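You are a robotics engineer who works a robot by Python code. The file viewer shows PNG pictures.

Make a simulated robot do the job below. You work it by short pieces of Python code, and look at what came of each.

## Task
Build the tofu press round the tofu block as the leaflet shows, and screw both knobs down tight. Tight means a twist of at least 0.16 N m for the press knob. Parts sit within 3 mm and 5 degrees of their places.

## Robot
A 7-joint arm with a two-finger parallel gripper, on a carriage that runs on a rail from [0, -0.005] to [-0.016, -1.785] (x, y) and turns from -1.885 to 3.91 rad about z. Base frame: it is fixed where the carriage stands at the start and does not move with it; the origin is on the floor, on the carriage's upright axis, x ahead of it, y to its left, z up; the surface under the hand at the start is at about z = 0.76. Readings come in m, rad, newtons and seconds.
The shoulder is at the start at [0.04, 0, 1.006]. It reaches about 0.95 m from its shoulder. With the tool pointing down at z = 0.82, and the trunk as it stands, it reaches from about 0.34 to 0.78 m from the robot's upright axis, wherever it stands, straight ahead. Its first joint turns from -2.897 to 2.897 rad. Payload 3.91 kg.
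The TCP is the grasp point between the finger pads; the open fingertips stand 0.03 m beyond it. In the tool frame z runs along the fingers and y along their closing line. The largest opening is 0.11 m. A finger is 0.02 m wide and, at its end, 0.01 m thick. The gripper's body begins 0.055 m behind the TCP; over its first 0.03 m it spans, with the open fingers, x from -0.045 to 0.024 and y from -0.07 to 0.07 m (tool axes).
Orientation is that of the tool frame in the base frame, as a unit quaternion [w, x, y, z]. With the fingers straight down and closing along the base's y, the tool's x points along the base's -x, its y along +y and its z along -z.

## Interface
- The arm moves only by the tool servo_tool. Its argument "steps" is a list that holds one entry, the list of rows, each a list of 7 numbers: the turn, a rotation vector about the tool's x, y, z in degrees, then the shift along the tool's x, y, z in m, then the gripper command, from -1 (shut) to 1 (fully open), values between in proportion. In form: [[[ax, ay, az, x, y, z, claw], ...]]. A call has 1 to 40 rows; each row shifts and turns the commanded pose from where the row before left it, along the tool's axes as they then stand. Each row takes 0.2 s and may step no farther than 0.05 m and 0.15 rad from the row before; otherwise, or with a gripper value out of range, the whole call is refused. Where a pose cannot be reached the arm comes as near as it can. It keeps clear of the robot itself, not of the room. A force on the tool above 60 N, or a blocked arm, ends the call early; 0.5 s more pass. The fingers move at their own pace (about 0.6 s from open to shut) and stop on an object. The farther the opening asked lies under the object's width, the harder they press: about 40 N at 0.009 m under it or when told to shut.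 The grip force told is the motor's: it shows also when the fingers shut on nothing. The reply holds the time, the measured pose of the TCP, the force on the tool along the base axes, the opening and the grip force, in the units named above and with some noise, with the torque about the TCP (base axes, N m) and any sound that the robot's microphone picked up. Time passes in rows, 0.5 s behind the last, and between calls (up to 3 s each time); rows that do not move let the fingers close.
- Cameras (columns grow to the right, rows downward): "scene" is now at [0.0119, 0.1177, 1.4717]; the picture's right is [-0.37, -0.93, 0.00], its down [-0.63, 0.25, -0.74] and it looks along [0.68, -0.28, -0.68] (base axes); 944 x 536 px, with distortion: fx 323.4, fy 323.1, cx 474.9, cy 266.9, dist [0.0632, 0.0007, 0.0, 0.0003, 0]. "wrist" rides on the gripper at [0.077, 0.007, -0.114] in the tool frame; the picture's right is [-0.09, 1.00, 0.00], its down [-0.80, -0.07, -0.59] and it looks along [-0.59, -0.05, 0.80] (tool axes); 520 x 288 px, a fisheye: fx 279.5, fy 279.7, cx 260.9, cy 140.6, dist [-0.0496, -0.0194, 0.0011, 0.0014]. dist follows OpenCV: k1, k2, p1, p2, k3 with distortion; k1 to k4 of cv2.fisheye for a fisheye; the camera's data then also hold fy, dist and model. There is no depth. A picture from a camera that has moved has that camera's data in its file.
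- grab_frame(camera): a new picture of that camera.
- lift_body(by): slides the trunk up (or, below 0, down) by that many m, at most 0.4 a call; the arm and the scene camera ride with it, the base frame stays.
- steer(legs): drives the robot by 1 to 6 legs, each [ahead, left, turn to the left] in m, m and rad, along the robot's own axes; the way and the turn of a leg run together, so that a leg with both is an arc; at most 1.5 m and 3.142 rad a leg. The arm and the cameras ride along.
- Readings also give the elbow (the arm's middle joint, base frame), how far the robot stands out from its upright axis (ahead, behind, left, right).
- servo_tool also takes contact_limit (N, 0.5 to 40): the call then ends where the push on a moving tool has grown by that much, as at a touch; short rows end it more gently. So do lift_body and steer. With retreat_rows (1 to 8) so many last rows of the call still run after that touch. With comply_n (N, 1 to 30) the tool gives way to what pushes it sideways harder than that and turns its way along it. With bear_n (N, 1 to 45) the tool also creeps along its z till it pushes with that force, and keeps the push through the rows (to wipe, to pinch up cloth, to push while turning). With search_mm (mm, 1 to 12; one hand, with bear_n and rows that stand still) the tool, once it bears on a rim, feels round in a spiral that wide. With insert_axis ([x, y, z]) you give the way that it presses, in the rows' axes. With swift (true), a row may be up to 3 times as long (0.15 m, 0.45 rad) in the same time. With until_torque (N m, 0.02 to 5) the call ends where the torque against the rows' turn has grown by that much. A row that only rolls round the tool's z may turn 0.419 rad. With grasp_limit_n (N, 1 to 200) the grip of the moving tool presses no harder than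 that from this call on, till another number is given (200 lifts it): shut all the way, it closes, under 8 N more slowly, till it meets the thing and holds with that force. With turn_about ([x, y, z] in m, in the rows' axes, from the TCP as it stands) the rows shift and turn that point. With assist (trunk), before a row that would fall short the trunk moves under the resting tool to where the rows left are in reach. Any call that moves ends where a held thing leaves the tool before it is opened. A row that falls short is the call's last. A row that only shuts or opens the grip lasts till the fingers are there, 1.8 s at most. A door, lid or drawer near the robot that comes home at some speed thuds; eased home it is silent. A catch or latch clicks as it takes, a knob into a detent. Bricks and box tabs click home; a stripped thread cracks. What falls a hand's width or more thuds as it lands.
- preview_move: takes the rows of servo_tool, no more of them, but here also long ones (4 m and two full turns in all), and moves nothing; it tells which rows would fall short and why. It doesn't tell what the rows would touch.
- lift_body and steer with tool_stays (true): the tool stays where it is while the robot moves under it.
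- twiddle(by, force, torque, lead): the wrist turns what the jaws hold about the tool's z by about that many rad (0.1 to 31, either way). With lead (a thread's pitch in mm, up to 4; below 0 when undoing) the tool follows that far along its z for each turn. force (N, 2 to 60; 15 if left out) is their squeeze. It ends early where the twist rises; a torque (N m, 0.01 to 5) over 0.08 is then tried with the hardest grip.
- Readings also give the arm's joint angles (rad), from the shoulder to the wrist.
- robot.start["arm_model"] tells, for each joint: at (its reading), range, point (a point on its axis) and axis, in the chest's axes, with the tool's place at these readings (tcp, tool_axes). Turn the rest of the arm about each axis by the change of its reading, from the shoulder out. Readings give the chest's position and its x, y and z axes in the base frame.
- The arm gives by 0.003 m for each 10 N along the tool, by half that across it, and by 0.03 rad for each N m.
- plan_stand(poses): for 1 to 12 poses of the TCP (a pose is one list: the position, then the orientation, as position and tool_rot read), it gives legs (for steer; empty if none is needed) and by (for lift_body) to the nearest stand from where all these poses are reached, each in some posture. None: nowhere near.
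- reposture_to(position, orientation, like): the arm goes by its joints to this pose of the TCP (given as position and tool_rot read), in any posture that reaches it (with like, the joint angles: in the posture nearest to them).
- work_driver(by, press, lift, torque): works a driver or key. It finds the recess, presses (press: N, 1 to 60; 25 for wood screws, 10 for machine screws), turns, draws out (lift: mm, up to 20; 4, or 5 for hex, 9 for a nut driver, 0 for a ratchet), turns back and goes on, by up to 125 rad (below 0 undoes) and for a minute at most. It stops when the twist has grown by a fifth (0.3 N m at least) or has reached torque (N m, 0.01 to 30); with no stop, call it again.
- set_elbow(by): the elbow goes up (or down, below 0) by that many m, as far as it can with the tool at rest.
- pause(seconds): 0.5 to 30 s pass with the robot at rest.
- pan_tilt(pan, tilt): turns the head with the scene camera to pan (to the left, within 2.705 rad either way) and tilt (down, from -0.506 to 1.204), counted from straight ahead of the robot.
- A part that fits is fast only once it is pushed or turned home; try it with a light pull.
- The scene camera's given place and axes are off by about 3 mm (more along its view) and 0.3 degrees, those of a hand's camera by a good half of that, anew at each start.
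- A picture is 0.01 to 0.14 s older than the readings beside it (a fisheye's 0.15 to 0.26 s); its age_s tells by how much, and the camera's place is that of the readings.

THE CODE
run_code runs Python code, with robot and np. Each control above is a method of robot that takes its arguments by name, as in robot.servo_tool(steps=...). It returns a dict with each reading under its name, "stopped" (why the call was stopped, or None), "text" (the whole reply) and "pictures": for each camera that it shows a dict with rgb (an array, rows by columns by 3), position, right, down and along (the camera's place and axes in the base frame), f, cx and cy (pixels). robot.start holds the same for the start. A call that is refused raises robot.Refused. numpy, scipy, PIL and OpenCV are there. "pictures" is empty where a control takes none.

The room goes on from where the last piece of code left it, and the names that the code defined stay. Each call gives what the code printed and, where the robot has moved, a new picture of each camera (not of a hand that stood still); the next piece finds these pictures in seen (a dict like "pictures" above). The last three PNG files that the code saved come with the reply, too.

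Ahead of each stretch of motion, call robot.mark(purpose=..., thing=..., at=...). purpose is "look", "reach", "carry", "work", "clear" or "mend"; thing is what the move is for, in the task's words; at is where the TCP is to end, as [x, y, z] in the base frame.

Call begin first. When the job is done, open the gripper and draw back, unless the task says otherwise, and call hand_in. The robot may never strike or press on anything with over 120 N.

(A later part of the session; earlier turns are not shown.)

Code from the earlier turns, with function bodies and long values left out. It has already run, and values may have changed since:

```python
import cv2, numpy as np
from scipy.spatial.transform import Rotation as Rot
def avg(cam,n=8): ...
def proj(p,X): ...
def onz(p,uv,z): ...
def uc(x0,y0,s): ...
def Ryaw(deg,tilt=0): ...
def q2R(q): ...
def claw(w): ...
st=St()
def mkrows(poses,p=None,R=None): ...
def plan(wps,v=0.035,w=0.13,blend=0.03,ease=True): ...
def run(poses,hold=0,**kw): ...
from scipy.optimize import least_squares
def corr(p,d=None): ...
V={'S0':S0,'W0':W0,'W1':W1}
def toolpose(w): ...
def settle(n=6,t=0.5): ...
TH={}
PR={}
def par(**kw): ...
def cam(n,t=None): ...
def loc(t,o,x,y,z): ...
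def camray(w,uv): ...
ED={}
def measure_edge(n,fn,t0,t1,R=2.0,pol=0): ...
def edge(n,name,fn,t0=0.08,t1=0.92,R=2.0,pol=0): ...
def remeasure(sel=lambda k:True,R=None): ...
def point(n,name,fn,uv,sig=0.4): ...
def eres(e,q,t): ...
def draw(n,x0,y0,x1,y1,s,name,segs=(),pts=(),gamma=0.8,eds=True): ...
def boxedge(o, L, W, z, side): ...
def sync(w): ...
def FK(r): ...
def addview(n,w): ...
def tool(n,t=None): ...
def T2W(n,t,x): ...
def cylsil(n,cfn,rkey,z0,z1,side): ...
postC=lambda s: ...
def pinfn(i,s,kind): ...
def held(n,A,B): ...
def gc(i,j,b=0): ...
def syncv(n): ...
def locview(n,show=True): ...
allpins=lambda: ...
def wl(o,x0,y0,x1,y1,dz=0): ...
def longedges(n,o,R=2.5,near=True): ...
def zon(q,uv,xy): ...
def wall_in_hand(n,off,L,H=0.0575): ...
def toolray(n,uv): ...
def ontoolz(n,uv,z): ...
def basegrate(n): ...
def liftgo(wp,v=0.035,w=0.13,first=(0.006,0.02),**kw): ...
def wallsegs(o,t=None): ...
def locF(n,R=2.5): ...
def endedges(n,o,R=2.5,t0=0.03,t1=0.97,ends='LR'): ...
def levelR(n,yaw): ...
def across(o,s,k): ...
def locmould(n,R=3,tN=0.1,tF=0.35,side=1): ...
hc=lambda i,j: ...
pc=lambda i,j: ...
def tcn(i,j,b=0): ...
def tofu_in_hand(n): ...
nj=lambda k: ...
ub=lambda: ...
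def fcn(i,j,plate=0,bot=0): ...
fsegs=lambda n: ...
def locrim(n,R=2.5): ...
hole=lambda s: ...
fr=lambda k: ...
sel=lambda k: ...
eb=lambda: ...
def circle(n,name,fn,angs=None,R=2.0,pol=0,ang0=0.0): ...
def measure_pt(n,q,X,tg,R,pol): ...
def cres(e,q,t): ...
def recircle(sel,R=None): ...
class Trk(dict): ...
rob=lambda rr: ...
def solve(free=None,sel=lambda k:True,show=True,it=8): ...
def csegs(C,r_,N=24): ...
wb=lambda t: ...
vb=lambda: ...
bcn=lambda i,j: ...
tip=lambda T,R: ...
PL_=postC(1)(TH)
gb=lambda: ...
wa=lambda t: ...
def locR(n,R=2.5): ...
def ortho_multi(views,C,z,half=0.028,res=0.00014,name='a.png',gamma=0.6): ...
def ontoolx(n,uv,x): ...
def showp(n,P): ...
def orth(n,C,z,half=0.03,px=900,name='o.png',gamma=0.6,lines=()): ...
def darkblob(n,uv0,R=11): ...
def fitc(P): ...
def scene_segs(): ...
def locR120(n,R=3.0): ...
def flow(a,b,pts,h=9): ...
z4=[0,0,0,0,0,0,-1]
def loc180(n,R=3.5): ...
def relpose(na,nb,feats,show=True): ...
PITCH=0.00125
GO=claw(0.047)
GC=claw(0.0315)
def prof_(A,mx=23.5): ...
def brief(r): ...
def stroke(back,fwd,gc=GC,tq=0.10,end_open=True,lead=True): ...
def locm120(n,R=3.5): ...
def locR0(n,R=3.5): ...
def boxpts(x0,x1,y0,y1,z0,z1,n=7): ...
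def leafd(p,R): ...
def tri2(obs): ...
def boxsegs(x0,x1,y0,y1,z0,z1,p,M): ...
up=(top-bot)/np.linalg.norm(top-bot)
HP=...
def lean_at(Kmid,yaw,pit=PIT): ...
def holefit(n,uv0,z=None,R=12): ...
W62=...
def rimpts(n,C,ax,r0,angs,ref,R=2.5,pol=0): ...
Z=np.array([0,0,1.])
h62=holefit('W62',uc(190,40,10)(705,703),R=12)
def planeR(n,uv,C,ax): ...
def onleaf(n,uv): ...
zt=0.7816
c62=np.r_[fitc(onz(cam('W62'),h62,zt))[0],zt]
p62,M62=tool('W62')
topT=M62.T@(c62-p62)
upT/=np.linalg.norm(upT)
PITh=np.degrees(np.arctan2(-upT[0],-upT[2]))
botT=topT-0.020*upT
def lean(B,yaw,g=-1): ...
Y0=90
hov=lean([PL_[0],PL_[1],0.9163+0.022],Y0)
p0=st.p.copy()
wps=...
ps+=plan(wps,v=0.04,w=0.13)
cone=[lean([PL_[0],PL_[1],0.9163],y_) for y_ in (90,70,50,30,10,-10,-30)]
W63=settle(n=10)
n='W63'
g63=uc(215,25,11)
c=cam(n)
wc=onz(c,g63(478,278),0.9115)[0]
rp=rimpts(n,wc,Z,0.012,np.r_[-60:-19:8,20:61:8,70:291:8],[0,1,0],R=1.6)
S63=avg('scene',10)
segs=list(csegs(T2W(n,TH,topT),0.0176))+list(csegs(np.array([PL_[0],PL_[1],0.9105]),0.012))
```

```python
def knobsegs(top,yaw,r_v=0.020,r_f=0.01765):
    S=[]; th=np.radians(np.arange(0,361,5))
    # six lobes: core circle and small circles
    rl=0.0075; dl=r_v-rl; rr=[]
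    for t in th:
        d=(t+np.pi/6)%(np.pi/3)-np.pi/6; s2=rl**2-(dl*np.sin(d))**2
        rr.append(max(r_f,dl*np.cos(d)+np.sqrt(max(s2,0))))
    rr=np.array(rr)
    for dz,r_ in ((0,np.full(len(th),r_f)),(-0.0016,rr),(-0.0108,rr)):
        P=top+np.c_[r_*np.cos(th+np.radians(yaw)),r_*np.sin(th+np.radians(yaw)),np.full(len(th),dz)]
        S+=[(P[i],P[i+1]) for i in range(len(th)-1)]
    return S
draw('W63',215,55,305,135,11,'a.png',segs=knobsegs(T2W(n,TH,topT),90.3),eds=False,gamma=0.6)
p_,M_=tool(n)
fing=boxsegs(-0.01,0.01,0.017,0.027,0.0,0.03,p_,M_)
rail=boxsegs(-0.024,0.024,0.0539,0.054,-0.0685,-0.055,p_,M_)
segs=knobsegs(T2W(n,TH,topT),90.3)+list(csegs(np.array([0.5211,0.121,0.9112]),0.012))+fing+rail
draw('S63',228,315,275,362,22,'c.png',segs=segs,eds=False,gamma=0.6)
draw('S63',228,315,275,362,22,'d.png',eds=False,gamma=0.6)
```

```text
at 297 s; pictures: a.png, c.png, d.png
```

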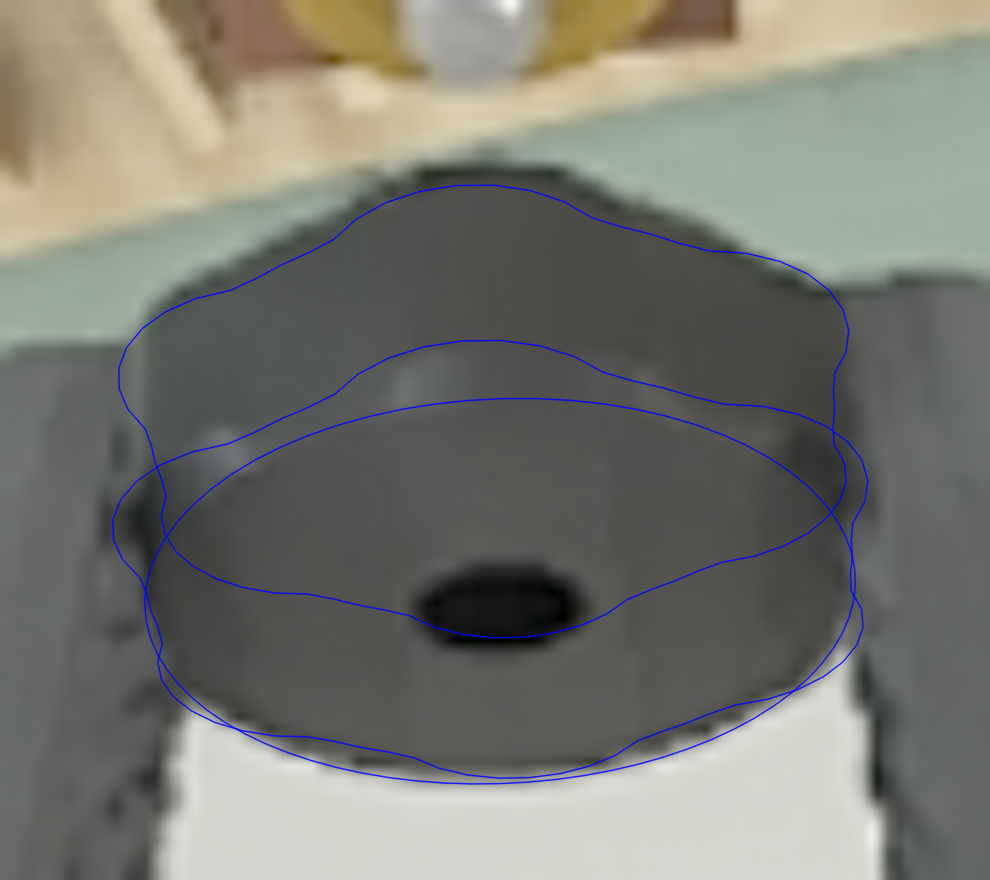

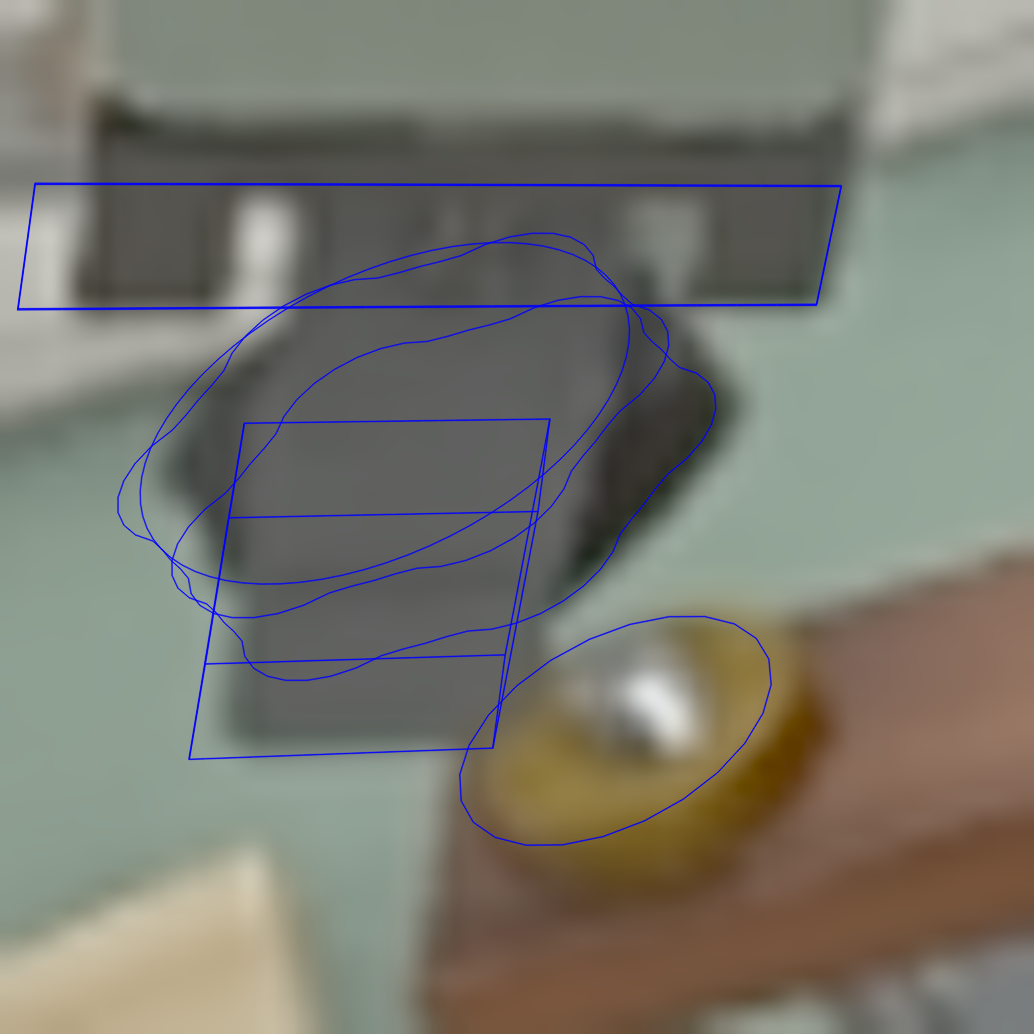

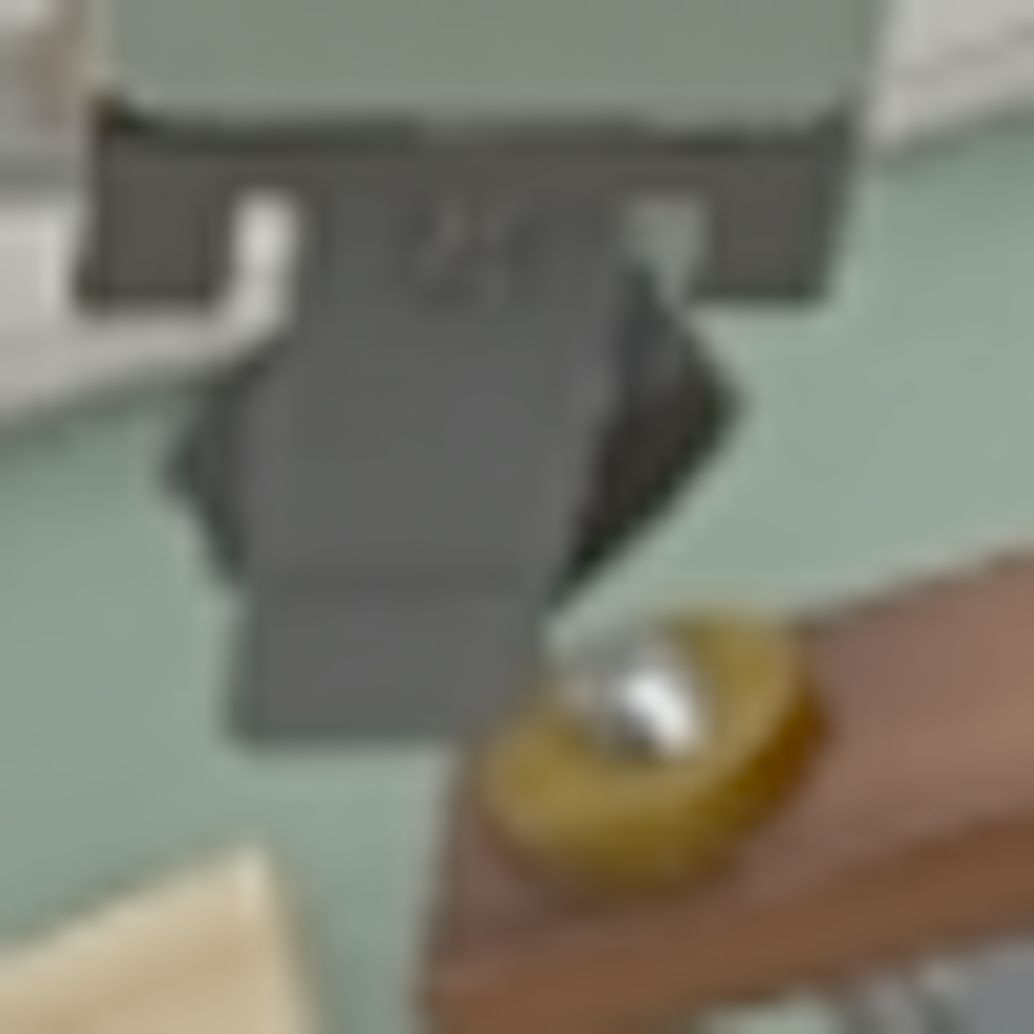

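```python
B2=np.array([PL_[0]+0.0002,PL_[1]+0.0015,0.9225])
r=run([lean(B2+[0,0,0.009],Y0),lean(B2+[0,0,0.002],Y0),lean(B2,Y0)])
W64=settle(n=10); n='W64'; addview(n,W64)
for i in range(6): PR['%s_%d'%(n,i)]=(0.,0.001 if i<3 else 0.002)
print('knob bottom by reading',T2W(n,TH,botT))
S64=avg('scene',10); addview('S64',S64)
p_,M_=tool(n)
segs=knobsegs(T2W(n,TH,topT),90.3)+list(csegs(np.array([0.5211,0.121,0.9112]),0.012))+boxsegs(-0.01,0.01,0.017,0.027,0.0,0.03,p_,M_)+boxsegs(-0.024,0.024,0.0539,0.054,-0.0685,-0.055,p_,M_)
draw('S64',228,315,275,362,22,'c.png',segs=segs,eds=False,gamma=0.6)
draw(n,110,0,410,170,5,'a.png',segs=scene_segs()+list(csegs(np.array([0.5211,0.121,0.9112]),0.012)),eds=False,gamma=0.7)
```

```text
t 297.4 pos [0.5219, 0.1132, 0.9566] err mm [ 0.   0.2 -1.5] rot err deg [-0.01 -0.26  0.02] F [0.2, 0.1, -0.4] T [0.01, 0.0, -0.01] w 0.034 gf 39.6 stopped None
    ['joint angles: [-0.237, 0.606, 0.408, 1.58, 0.251, 0.749, -1.183]', "joints allow a turn about the tool's z of: [4.712, -2.618]", 'chest position: [-0.0025, -0.2632, 1.0061]', 'stops so far: 1, the hardest at 106 N']
settled [0.5216 0.1136 0.9579] yaw 90.23 err mm [-0.3  0.7 -0.3] rot err [ 0.04 -0.19  0.13] F [0.13, 0.19, -0.24] w 0.034 gf 40.2
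knob bottom by reading [0.5217 0.1224 0.9222]
at 298 s; pictures: scene, wrist, c.png, a.png
```

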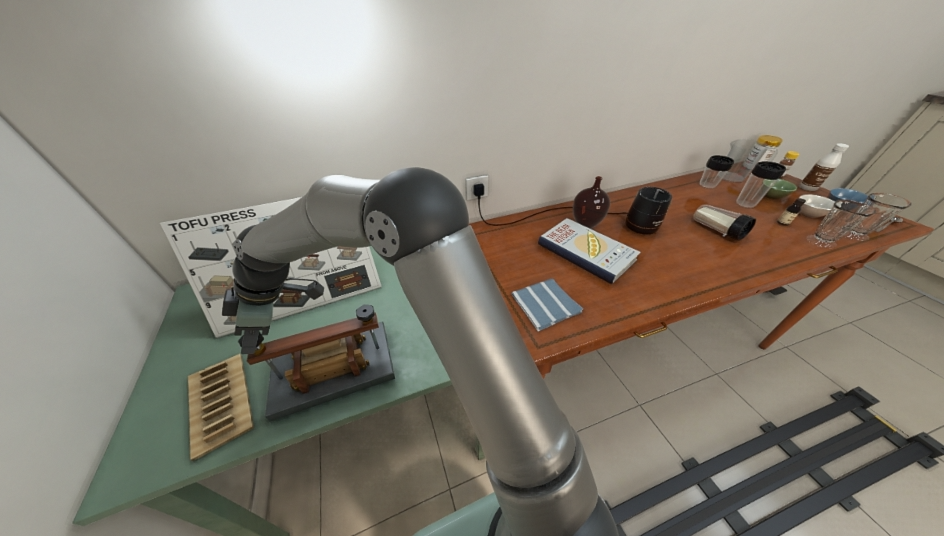

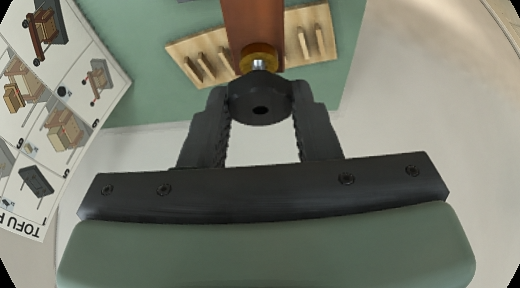

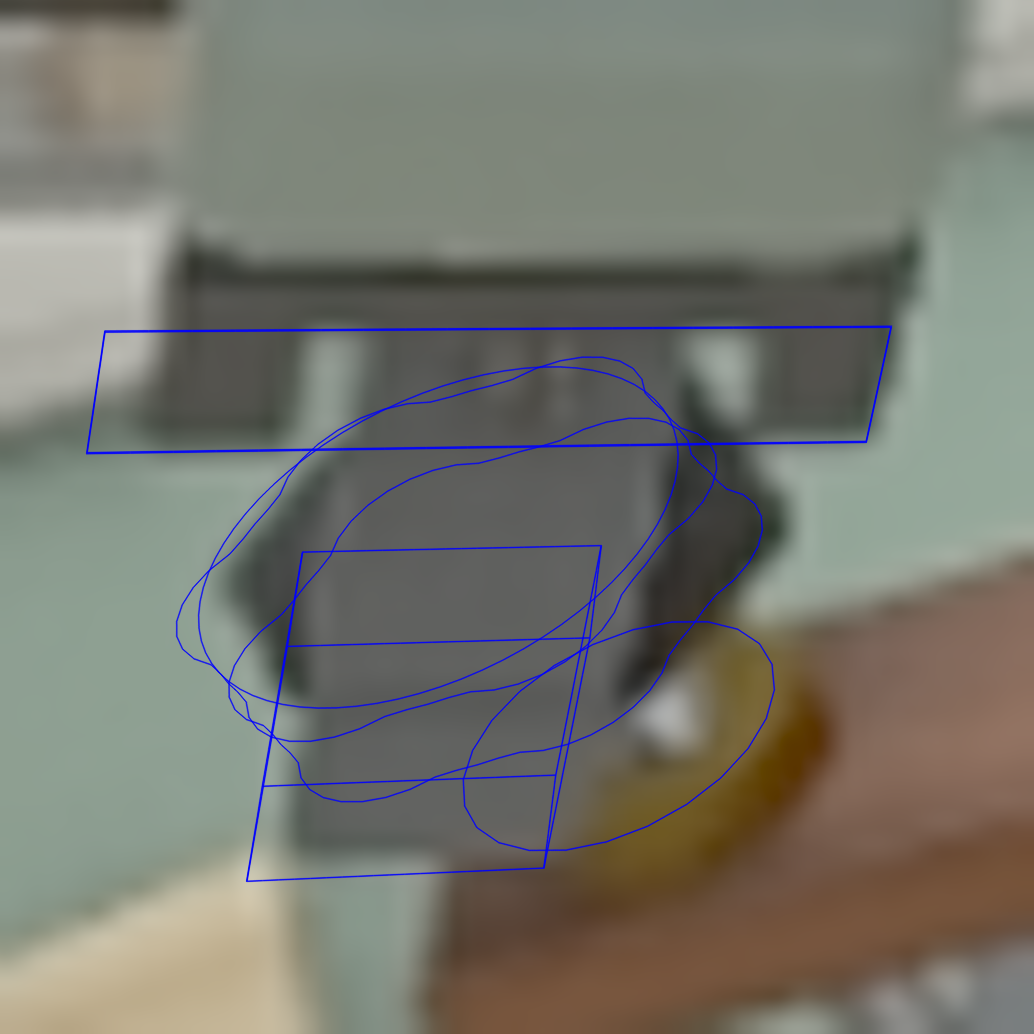

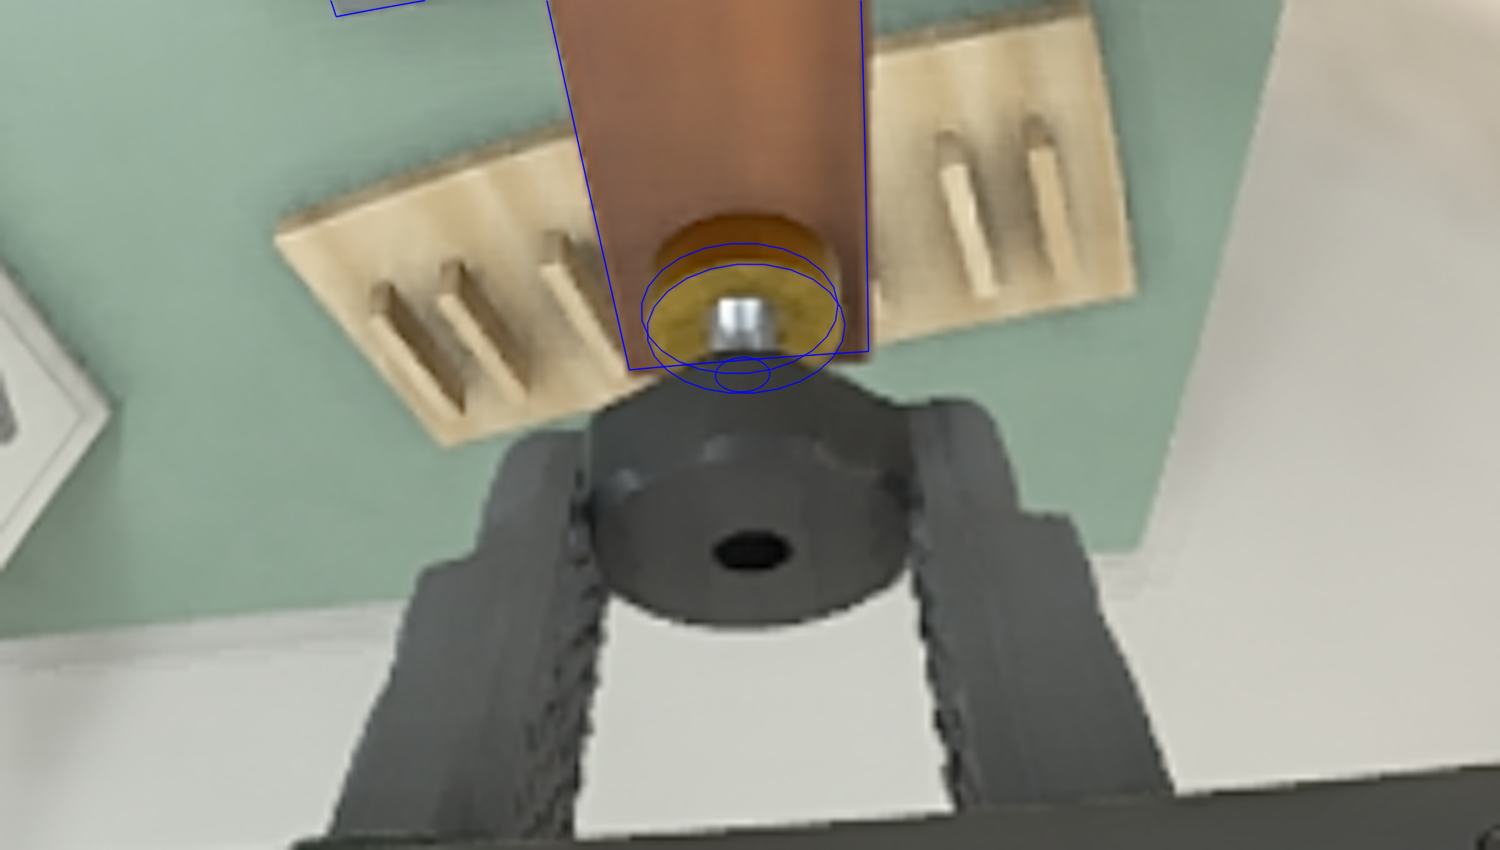

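```python
def relpose2(na,nb,P,sig=0.15,h=5,show=True,sp=0.002,sr=0.002):
    uv=proj(cam(na),P); keys=['%s_%d'%(nb,i) for i in range(6)]
    for k_ in keys: TH[k_]=0.
    guess=proj(cam(nb),P)
    # warp-free LK with a start guess
    A=np.uint8(np.clip(np.float32(V[na]['rgb']).mean(2),0,255));B=np.uint8(np.clip(np.float32(V[nb]['rgb']).mean(2),0,255))
    p1,s,e=cv2.calcOpticalFlowPyrLK(A,B,np.float32(uv).reshape(-1,1,2),np.float32(guess).reshape(-1,1,2),winSize=(2*h+1,2*h+1),maxLevel=0,criteria=(3,50,0.001),flags=cv2.OPTFLOW_USE_INITIAL_FLOW)
    uv2=p1.reshape(-1,2).astype(float)
    def res(x):
        TH.update(zip(keys,x)); return np.r_[(proj(cam(nb),P)-uv2).ravel()/sig,x[:3]/sp,x[3:]/sr]
    s=least_squares(res,np.zeros(6),loss='cauchy',x_scale=1e-3); res(s.x)
    if show: print('resid px',np.round((proj(cam(nb),P)-uv2),1).tolist()); print('sd',np.round(np.sqrt(np.diag(np.linalg.inv(s.jac.T@s.jac)))*1e3,2))
    return tool(nb)[0]-tool(na)[0]
c=cam('W63')
P=[onz(c,np.array(q[:2],float),q[2])[0] for q in [(167.3,41,0.765),(200,82,0.765),(334,51.5,0.765),(187,56,0.787),(200,51,0.787),(221,46,0.787),(298,26,0.787),(315,23.5,0.787),(304,52,0.787),(134,76,0.763),(336,103.5,0.76),(258,44.8,0.9135),(258,38,0.9112),(281,58,0.9017),(236.5,61.5,0.9017)]]
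# points printed on the leaflet
nl=np.cross(up,[0.03,1,0]); nl/=np.linalg.norm(nl)
for q in [(68,83),(36,140),(28,160),(57,185),(100,70),(22,98),(60,30),(87,125),(48,108),(35,215)]: P.append(onleaf('W63',q))
P=np.array(P); print(np.round(P[15:],3).tolist())
d=relpose2('W63','W64',P); print('tool moved',d*1e3,'knob bottom',T2W('W64',TH,botT))
```

```text
[[0.799, 0.213, 0.818], [0.847, 0.222, 0.901], [0.863, 0.227, 0.93], [0.87, 0.311, 0.938], [0.774, 0.249, 0.772], [0.829, 0.158, 0.874], [0.779, 0.139, 0.787], [0.813, 0.3, 0.838], [0.823, 0.209, 0.859], [0.904, 0.293, 0.998]]
resid px [[-0.5, 0.3], [0.0, 0.3], [0.4, -0.1], [-0.3, 0.3], [-0.1, 0.3], [-0.2, 0.2], [-0.2, -0.5], [0.3, -0.0], [0.3, 0.3], [-0.0, 0.1], [-0.0, -0.0], [0.9, -0.0], [1.5, -0.3], [0.0, 0.2], [-12.5, -48.5], [-0.0, -0.2], [0.0, -0.0], [-0.0, 0.1], [0.3, -0.3], [0.0, -0.1], [-0.1, -0.0], [-0.2, 0.3], [0.0, -0.2], [0.1, -0.2], [0.1, -0.1]]
sd [0.22 0.21 0.26 0.7  0.67 0.43]
tool moved [  0.6102   2.7992 -15.6428] knob bottom [0.5219 0.1222 0.9228]
at 298 s; pictures: none, as the robot has not moved
```

```python
B2=B2+[-0.0002,-0.0008,0]
ps=[lean([B2[0],B2[1],z],Y0) for z in np.arange(0.9212,0.9109,-0.00125)]
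r=run(ps,contact_limit=3)
W65=settle(n=10); n='W65'; addview(n,W65)
P2=np.delete(P,[11,12,14],0)
d=relpose2('W63','W65',P2,show=False); print('knob bottom',T2W(n,TH,botT))
print('hole moved px',holefit(n,np.array([260,110.]),R=12).mean(0)-h62.mean(0))
draw(n,190,30,330,150,9,'a.png',eds=False,gamma=0.6)
```

```text
t 299.5 pos [0.5196, 0.1129, 0.952] err mm [-2.1  0.7  5.2] rot err deg [-0.09 -0.18  0.04] F [0.8, 0.9, 0.3] T [0.0, 0.07, -0.03] w 0.034 gf 39.7 stopped stopped in row 5: the force on the tool changed by as much as was asked; the commanded pose now lies on the row's line, as far along as the tool got
    ['joint angles: [-0.236, 0.611, 0.41, 1.587, 0.251, 0.74, -1.187]', "joints allow a turn about the tool's z of: [4.712, -2.618]", 'chest position: [-0.0024, -0.2632, 1.0061]', 'stops so far: 1, the hardest at 106 N', "stopped in row 5: the force on the tool changed by as much as was asked; the commanded pose now lies on the row's line, as far along as the tool got"]
settled [0.5205 0.1119 0.9523] yaw 90.10 err mm [ 0.9 -1.   0.3] rot err [ 0.14  0.01 -0.03] F [-0.21, 1.45, 0.23] w 0.034 gf 40.0
knob bottom [0.5213 0.1217 0.9179]
hole moved px [-0.1978  0.0094]
at 300 s; pictures: scene, wrist, a.png
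```

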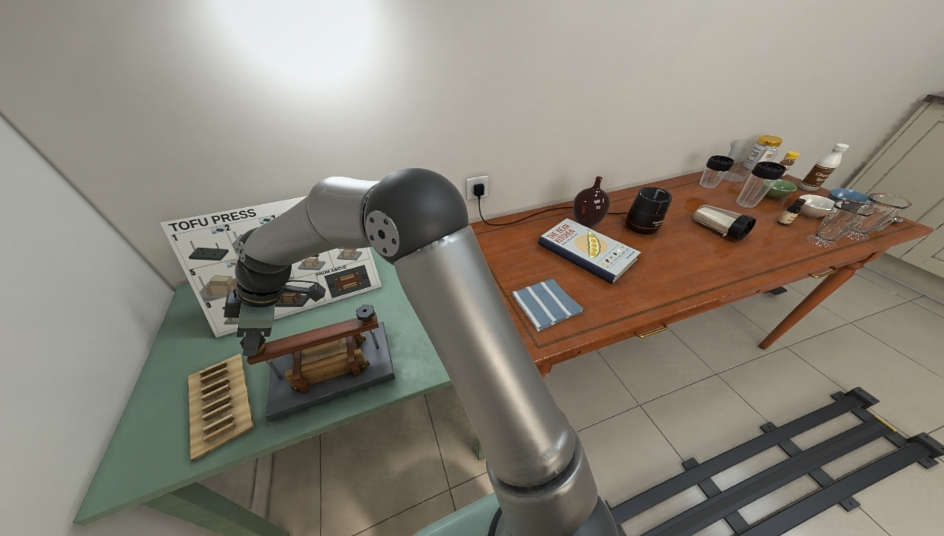

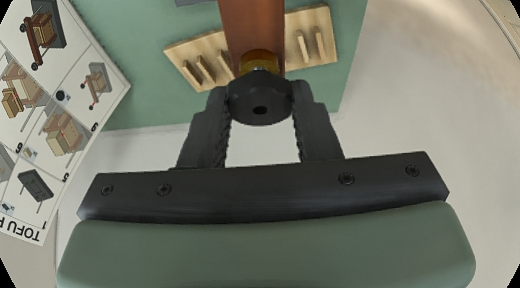

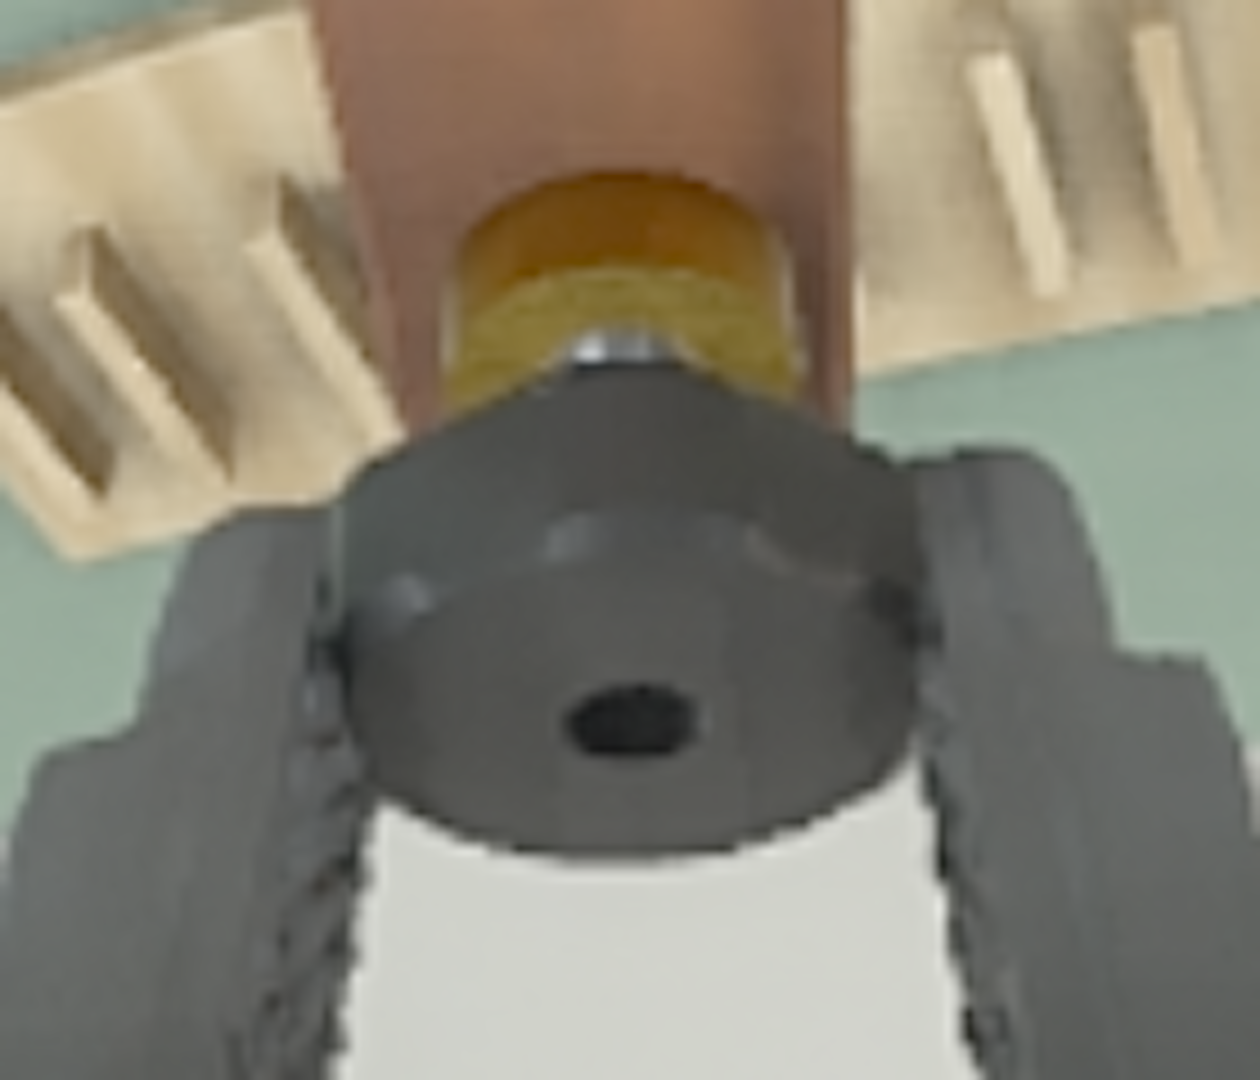

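```python
dn=-upT; fwT=np.array([-dn[2],0,dn[0]])
angs=[2.5,5]+[6.5]*21+[4,2]; print(sum(angs))
Rc=Ryaw(Y0,PITh); rows=[]
for i,a in enumerate(angs):
    Rs=Rot.from_rotvec(dn*np.radians(a)); sh=botT-Rs.apply(botT)+(fwT*0.0003 if i==0 else 0)
    rows.append([float(x) for x in list(dn*a)+list(sh)+[-1]])
print(robot.preview_move(steps=[rows])['text'])
```

```text
150.0
every row is in reach
at 300 s; pictures: scene, wrist
```

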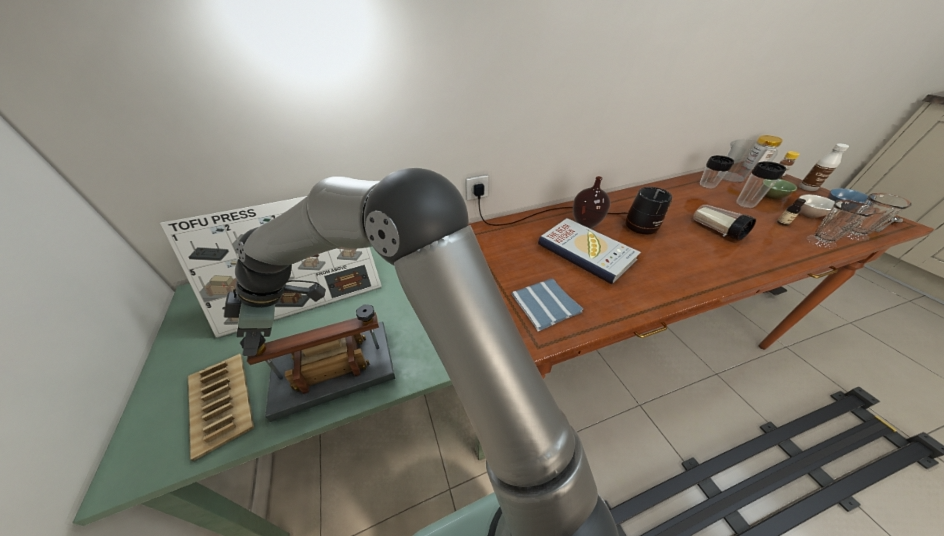

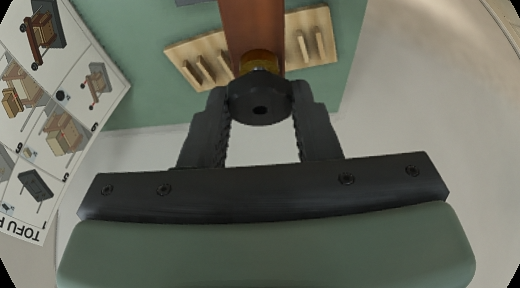

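```python
robot.mark(purpose='work',thing='press knob',at=[0.5217,0.1202,0.944])
r=robot.servo_tool(steps=[rows],bear_n=3,insert_axis=[float(x) for x in dn],until_torque=0.15)
print(r['text'])
W66=settle(n=10); n='W66'; addview(n,W66)
print('knob bottom',T2W(n,TH,botT),'hole moved px',holefit(n,np.array([260,110.]),R=12).mean(0)-h62.mean(0))
draw(n,110,0,410,170,5,'a.png',segs=scene_segs(),eds=False,gamma=0.7)
```

```text
clock: 305.3
position: [0.5174, 0.1261, 0.9511]
tool_rot: [0.207, 0.487, 0.84, -0.121]
contact_force: [0.3, -4.3, 2.2]
ft_torque: [-0.05, 0.11, 0.01]
gripper_width: 0.034
grasp_force: 39.5
joint angles: [-1.272, 0.955, -0.873, 1.203, 0.206, 1.281, 1.628]
elbow: [0.159, 0.0373, 1.209]
joints allow a turn about the tool's z of: [1.745, -5.236]
trunk travel left (down, up): [-0.452, 0.138]
robot x, y, heading: [-0.0034, -0.2641, 0.002]
stands out: [0.567, 0.209, 0.536, 1.733]
chest position: [-0.0026, -0.2636, 1.0061]
chest axes: [[1.0, 0.0038, 0.0001], [-0.0038, 1.0, 0.0004], [-0.0001, -0.0004, 1.0]]
head pan, tilt: [-0.384, 0.742]
stops so far: 1, the hardest at 106 N
settled [0.5166 0.1253 0.9541] yaw -60.13 err mm [-3.  12.4  2.1] rot err [   0.25   -0.82 -150.24] F [-0.46, -5.14, 1.9] w 0.034 gf 39.6
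knob bottom [0.521  0.1174 0.9186] hole moved px [-0.004  -0.1567]
at 306 s; pictures: scene, wrist, a.png
```

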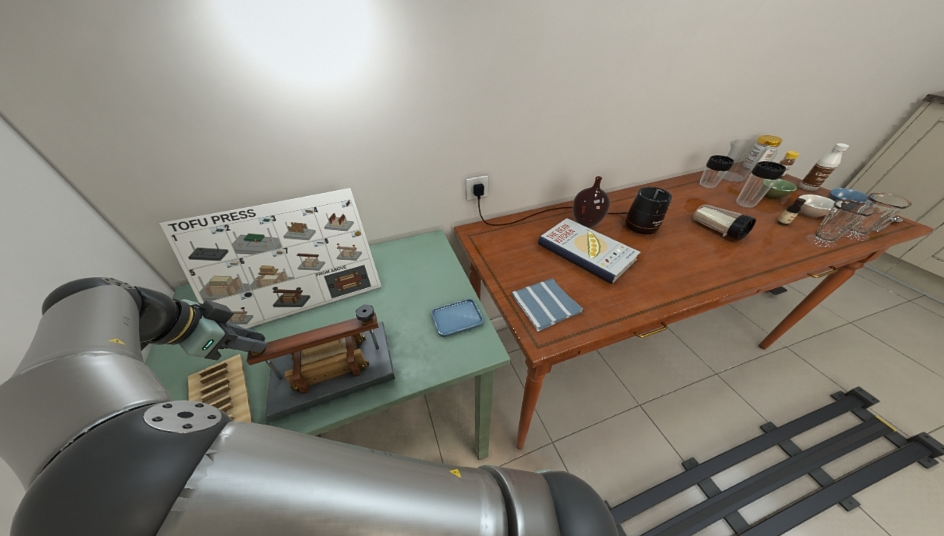

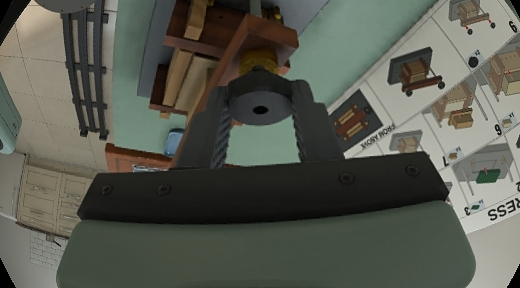

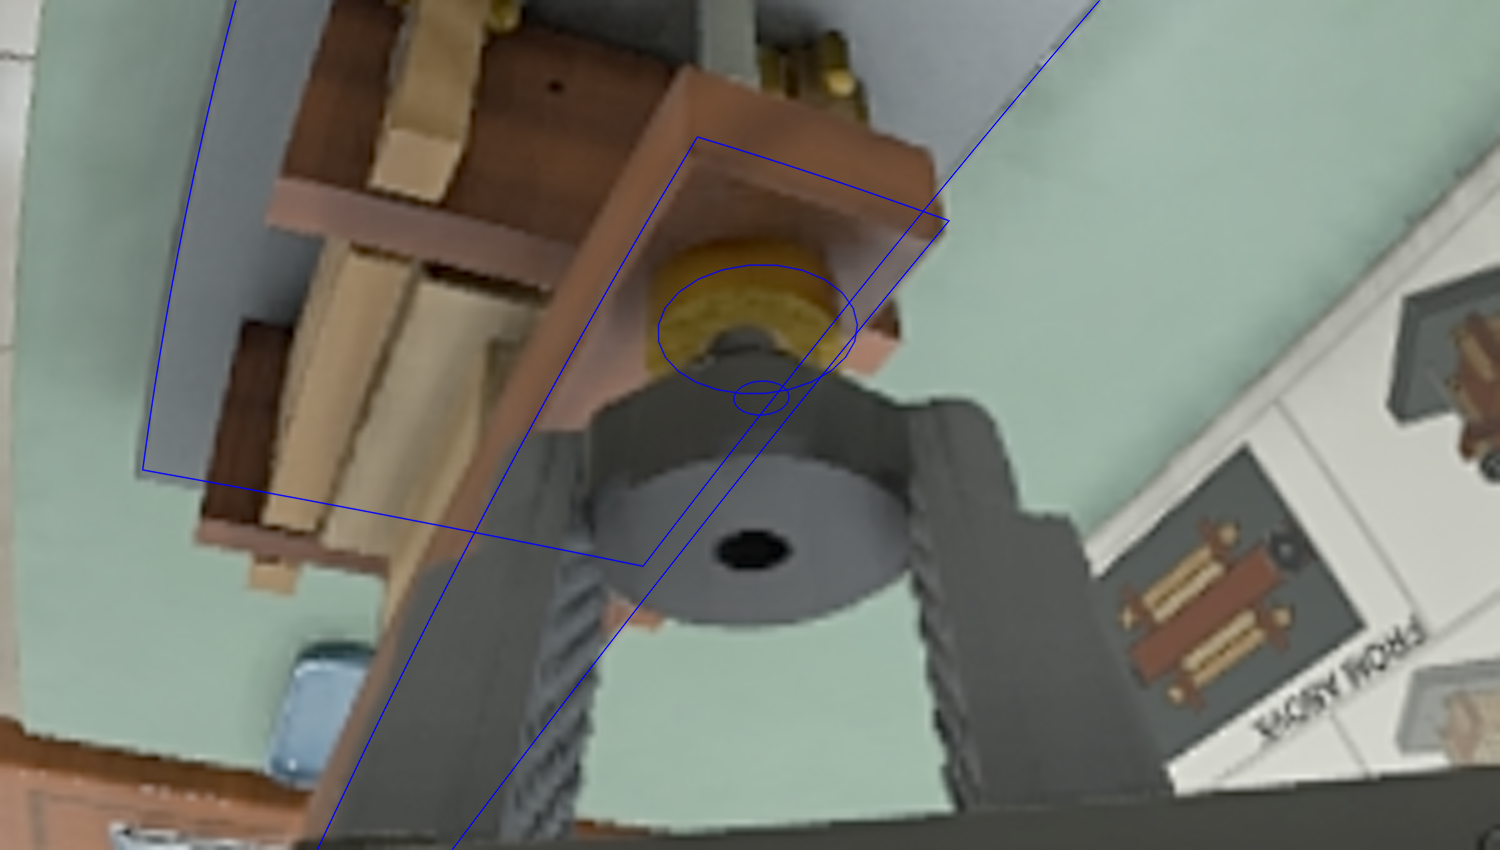

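```python
Rn=W66['tR']; sh=Rn.inv().apply([0,-0.0007,0.0024])
r=robot.servo_tool(steps=[[[0,0,0]+[float(x) for x in sh]+[-1],z4,z4,z4]])
for k in ['position','contact_force','ft_torque','gripper_width','grasp_force','mean force','stopped']: print(k,r.get(k))
w=avg('wrist',10); w['tp'],w['tR']=toolpose(w); W67=w; addview('W67',W67); print(W67['tp'])
pts=[(248,14),(296,32),(164,42),(166,110),(259,59),(260,110),(360,89),(221,17)]
print(np.round(flow(W66,W67,pts,h=6),2).tolist())
```

```text
position [0.5175, 0.1261, 0.9511]
contact_force [-2.5, -4.3, -4.9]
ft_torque [-0.03, 0.09, -0.03]
gripper_width 0.034
grasp_force 39.7
mean force [-1.93, -4.02, -4.0]
stopped None
[0.5166 0.1253 0.9541]
[[0.11, -0.1], [0.03, -0.0], [-0.05, 0.04], [0.03, 0.01], [0.15, 0.08], [0.0, -0.0], [0.09, 0.18], [0.17, 0.0]]
at 307 s; pictures: scene, wrist
```

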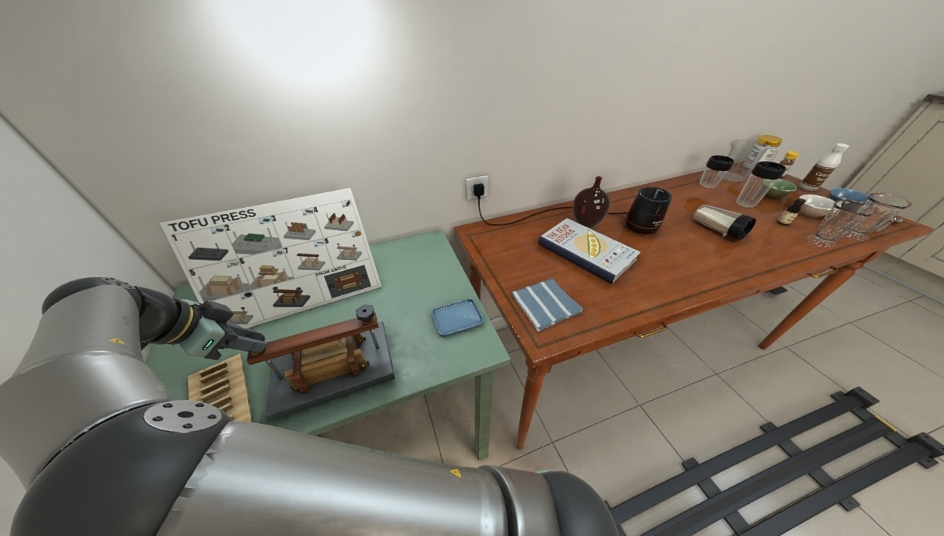

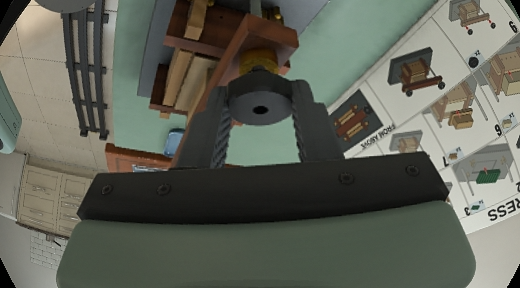

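```python
topW=np.array([PL_[0],PL_[1],0.9358])
st.R=Ryaw(-60,PITh); st.p=topW-st.R.apply(topT)+np.array([0.0005,0.0008,0.0016])
g48=claw(0.049)
ps=[(st.p.copy(),st.R,g48)]
for s_ in (0.15,0.42,0.70,0.92,1.0):
    R_=Ryaw(-60+12*s_**2,PITh*(1-s_)); tT=topT*(1-s_)+np.array([0,0,0.014])*s_
    ps.append((topW+np.array([0.0005,0.0008,0.0016])*(1-s_)-R_.apply(tT),R_,g48))
pu_=ps[-1][0]
for y_ in np.cumsum([18,23,23,23,23,23,20,11,4])-48: ps.append((pu_.copy(),Ryaw(y_),g48))
print(y_,pu_)
r=run(ps)
W68=settle(n=8); n='W68'; addview(n,W68)
hb=holefit(n,np.array([260,113.]),R=13); print(hb.mean(0),fitc(ontoolz(n,hb,0.014)))
draw(n,110,0,410,170,5,'a.png',segs=scene_segs(),eds=False,gamma=0.7)
```

```text
120 [0.5217 0.1202 0.9498]
t 310.8 pos [0.5213, 0.1192, 0.9506] err mm [-0.4 -1.   0.8] rot err deg [-0.07 -0.36  0.25] F [0.2, -0.2, -1.2] T [-0.02, -0.01, -0.05] w 0.0494 gf 0.0 stopped None
    ['joint angles: [-0.656, 0.698, 0.021, 1.312, -0.023, 1.127, -1.414]', "joints allow a turn about the tool's z of: [4.887, -2.094]", 'chest position: [-0.0033, -0.2635, 1.0075]', 'stops so far: 1, the hardest at 106 N']
settled [0.5199 0.1199 0.9521] yaw 120.09 err mm [-1.8 -0.3  2.3] rot err [-0.13 -0.35  0.09] F [-0.14, -0.2, 0.1] w 0.0494 gf 0.1
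[258.5637 112.4343] (array([ 0.0003, -0.001 ]), np.float64(0.003983032652634633))
at 311 s; pictures: scene, wrist, a.png
```

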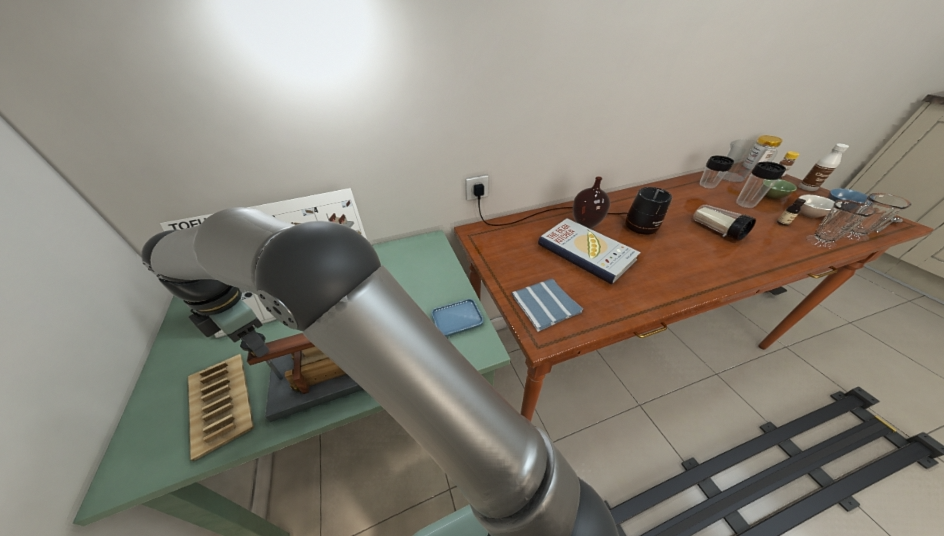

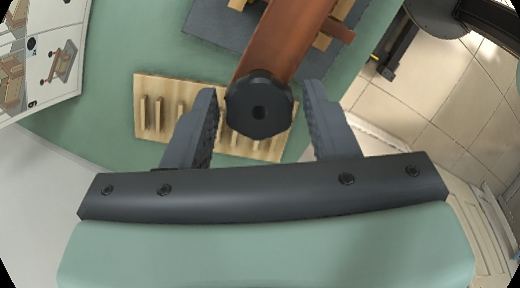

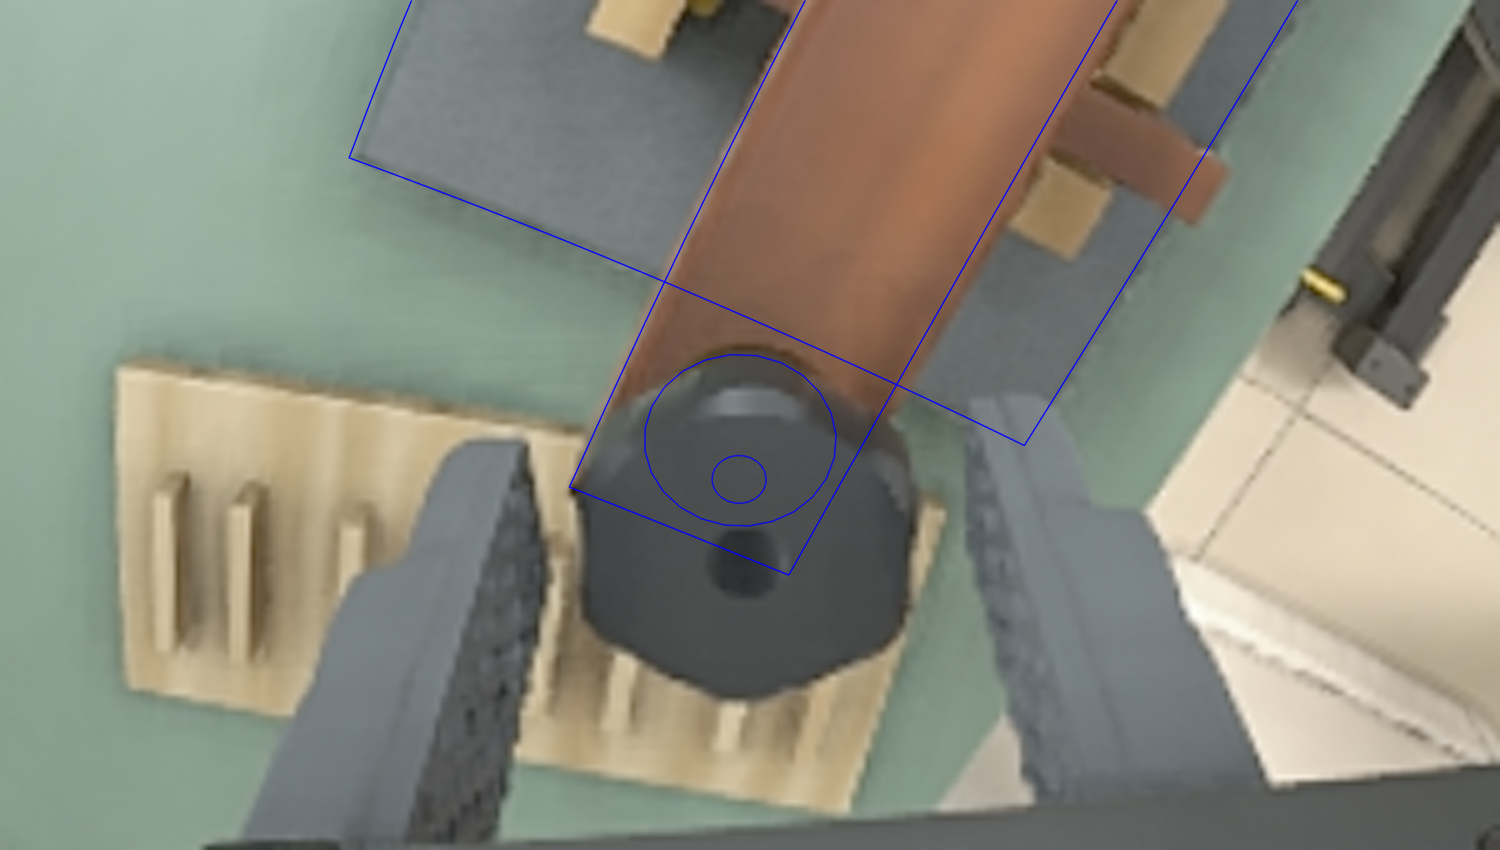

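```python
rows=[[0,0,0,0,-0.0005,0,GO],[0,0,0,0,0,0,GC]]+[[0,0,a,0,0,PITCH*a/360,GC] for a in prof_(210)]+[[0,0,0,0,0,0,GO]]
r=robot.servo_tool(steps=[[[float(x) for x in q] for q in rows]],until_torque=0.10); brief(r)
turned2=150+210
if not r['stopped']:
    for i in range(5):
        r=stroke(240,240)
        if r['stopped']: break
        turned2+=240
W69=settle(n=8); n='W69'; addview(n,W69)
hb=holefit(n,np.array([260,113.]),R=13); print(turned2,hb.mean(0),fitc(ontoolz(n,hb,0.014)))
draw(n,110,0,410,170,5,'a.png',segs=scene_segs(),eds=False,gamma=0.7)
```

```text
{'clock': 314.9, 'position': [0.5221, 0.1206, 0.9504], 'contact_force': [-0.6, 0.1, 0.1], 'ft_torque': [0.0, -0.02, -0.02], 'gripper_width': 0.0464, 'grasp_force': 0.1, 'stopped': None} q7 1.888 yaw -90.2 []
{'clock': 321.3, 'position': [0.5205, 0.1198, 0.948], 'contact_force': [0.0, -0.2, 0.3], 'ft_torque': [-0.03, -0.01, 0.0], 'gripper_width': 0.0464, 'grasp_force': 0.2, 'stopped': None} q7 1.89 yaw -90.2 []
{'clock': 327.5, 'position': [0.5213, 0.1199, 0.9467], 'contact_force': [0.1, -0.4, -0.4], 'ft_torque': [0.02, 0.04, -0.01], 'gripper_width': 0.0469, 'grasp_force': 0.0, 'stopped': None} q7 1.887 yaw -90.0 []
{'clock': 333.7, 'position': [0.5218, 0.1195, 0.9478], 'contact_force': [-0.1, 0.4, 0.8], 'ft_torque': [0.0, -0.01, -0.01], 'gripper_width': 0.0468, 'grasp_force': 0.1, 'stopped': None} q7 1.887 yaw -90.2 []
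{'clock': 339.8, 'position': [0.5214, 0.1192, 0.9464], 'contact_force': [0.4, -0.9, -0.1], 'ft_torque': [-0.01, 0.0, 0.01], 'gripper_width': 0.0473, 'grasp_force': 0.0, 'stopped': None} q7 1.89 yaw -90.1 []
{'clock': 346.1, 'position': [0.5209, 0.1195, 0.9454], 'contact_force': [-0.4, 0.0, 0.1], 'ft_torque': [0.02, 0.01, -0.04], 'gripper_width': 0.0469, 'grasp_force': 0.2, 'stopped': None} q7 1.881 yaw -90.1 []
settled [0.5199 0.1177 0.9468] yaw -89.99 err mm [-1.8 -2.5 -3. ] rot err [ -0.16   0.46 150.01] F [0.15, -0.49, -0.24] w 0.0469 gf 0.0
1560 [259.8324 111.4938] (array([ 0.001, -0.   ]), np.float64(0.004197638977979482))
at 347 s; pictures: scene, wrist, a.png
```

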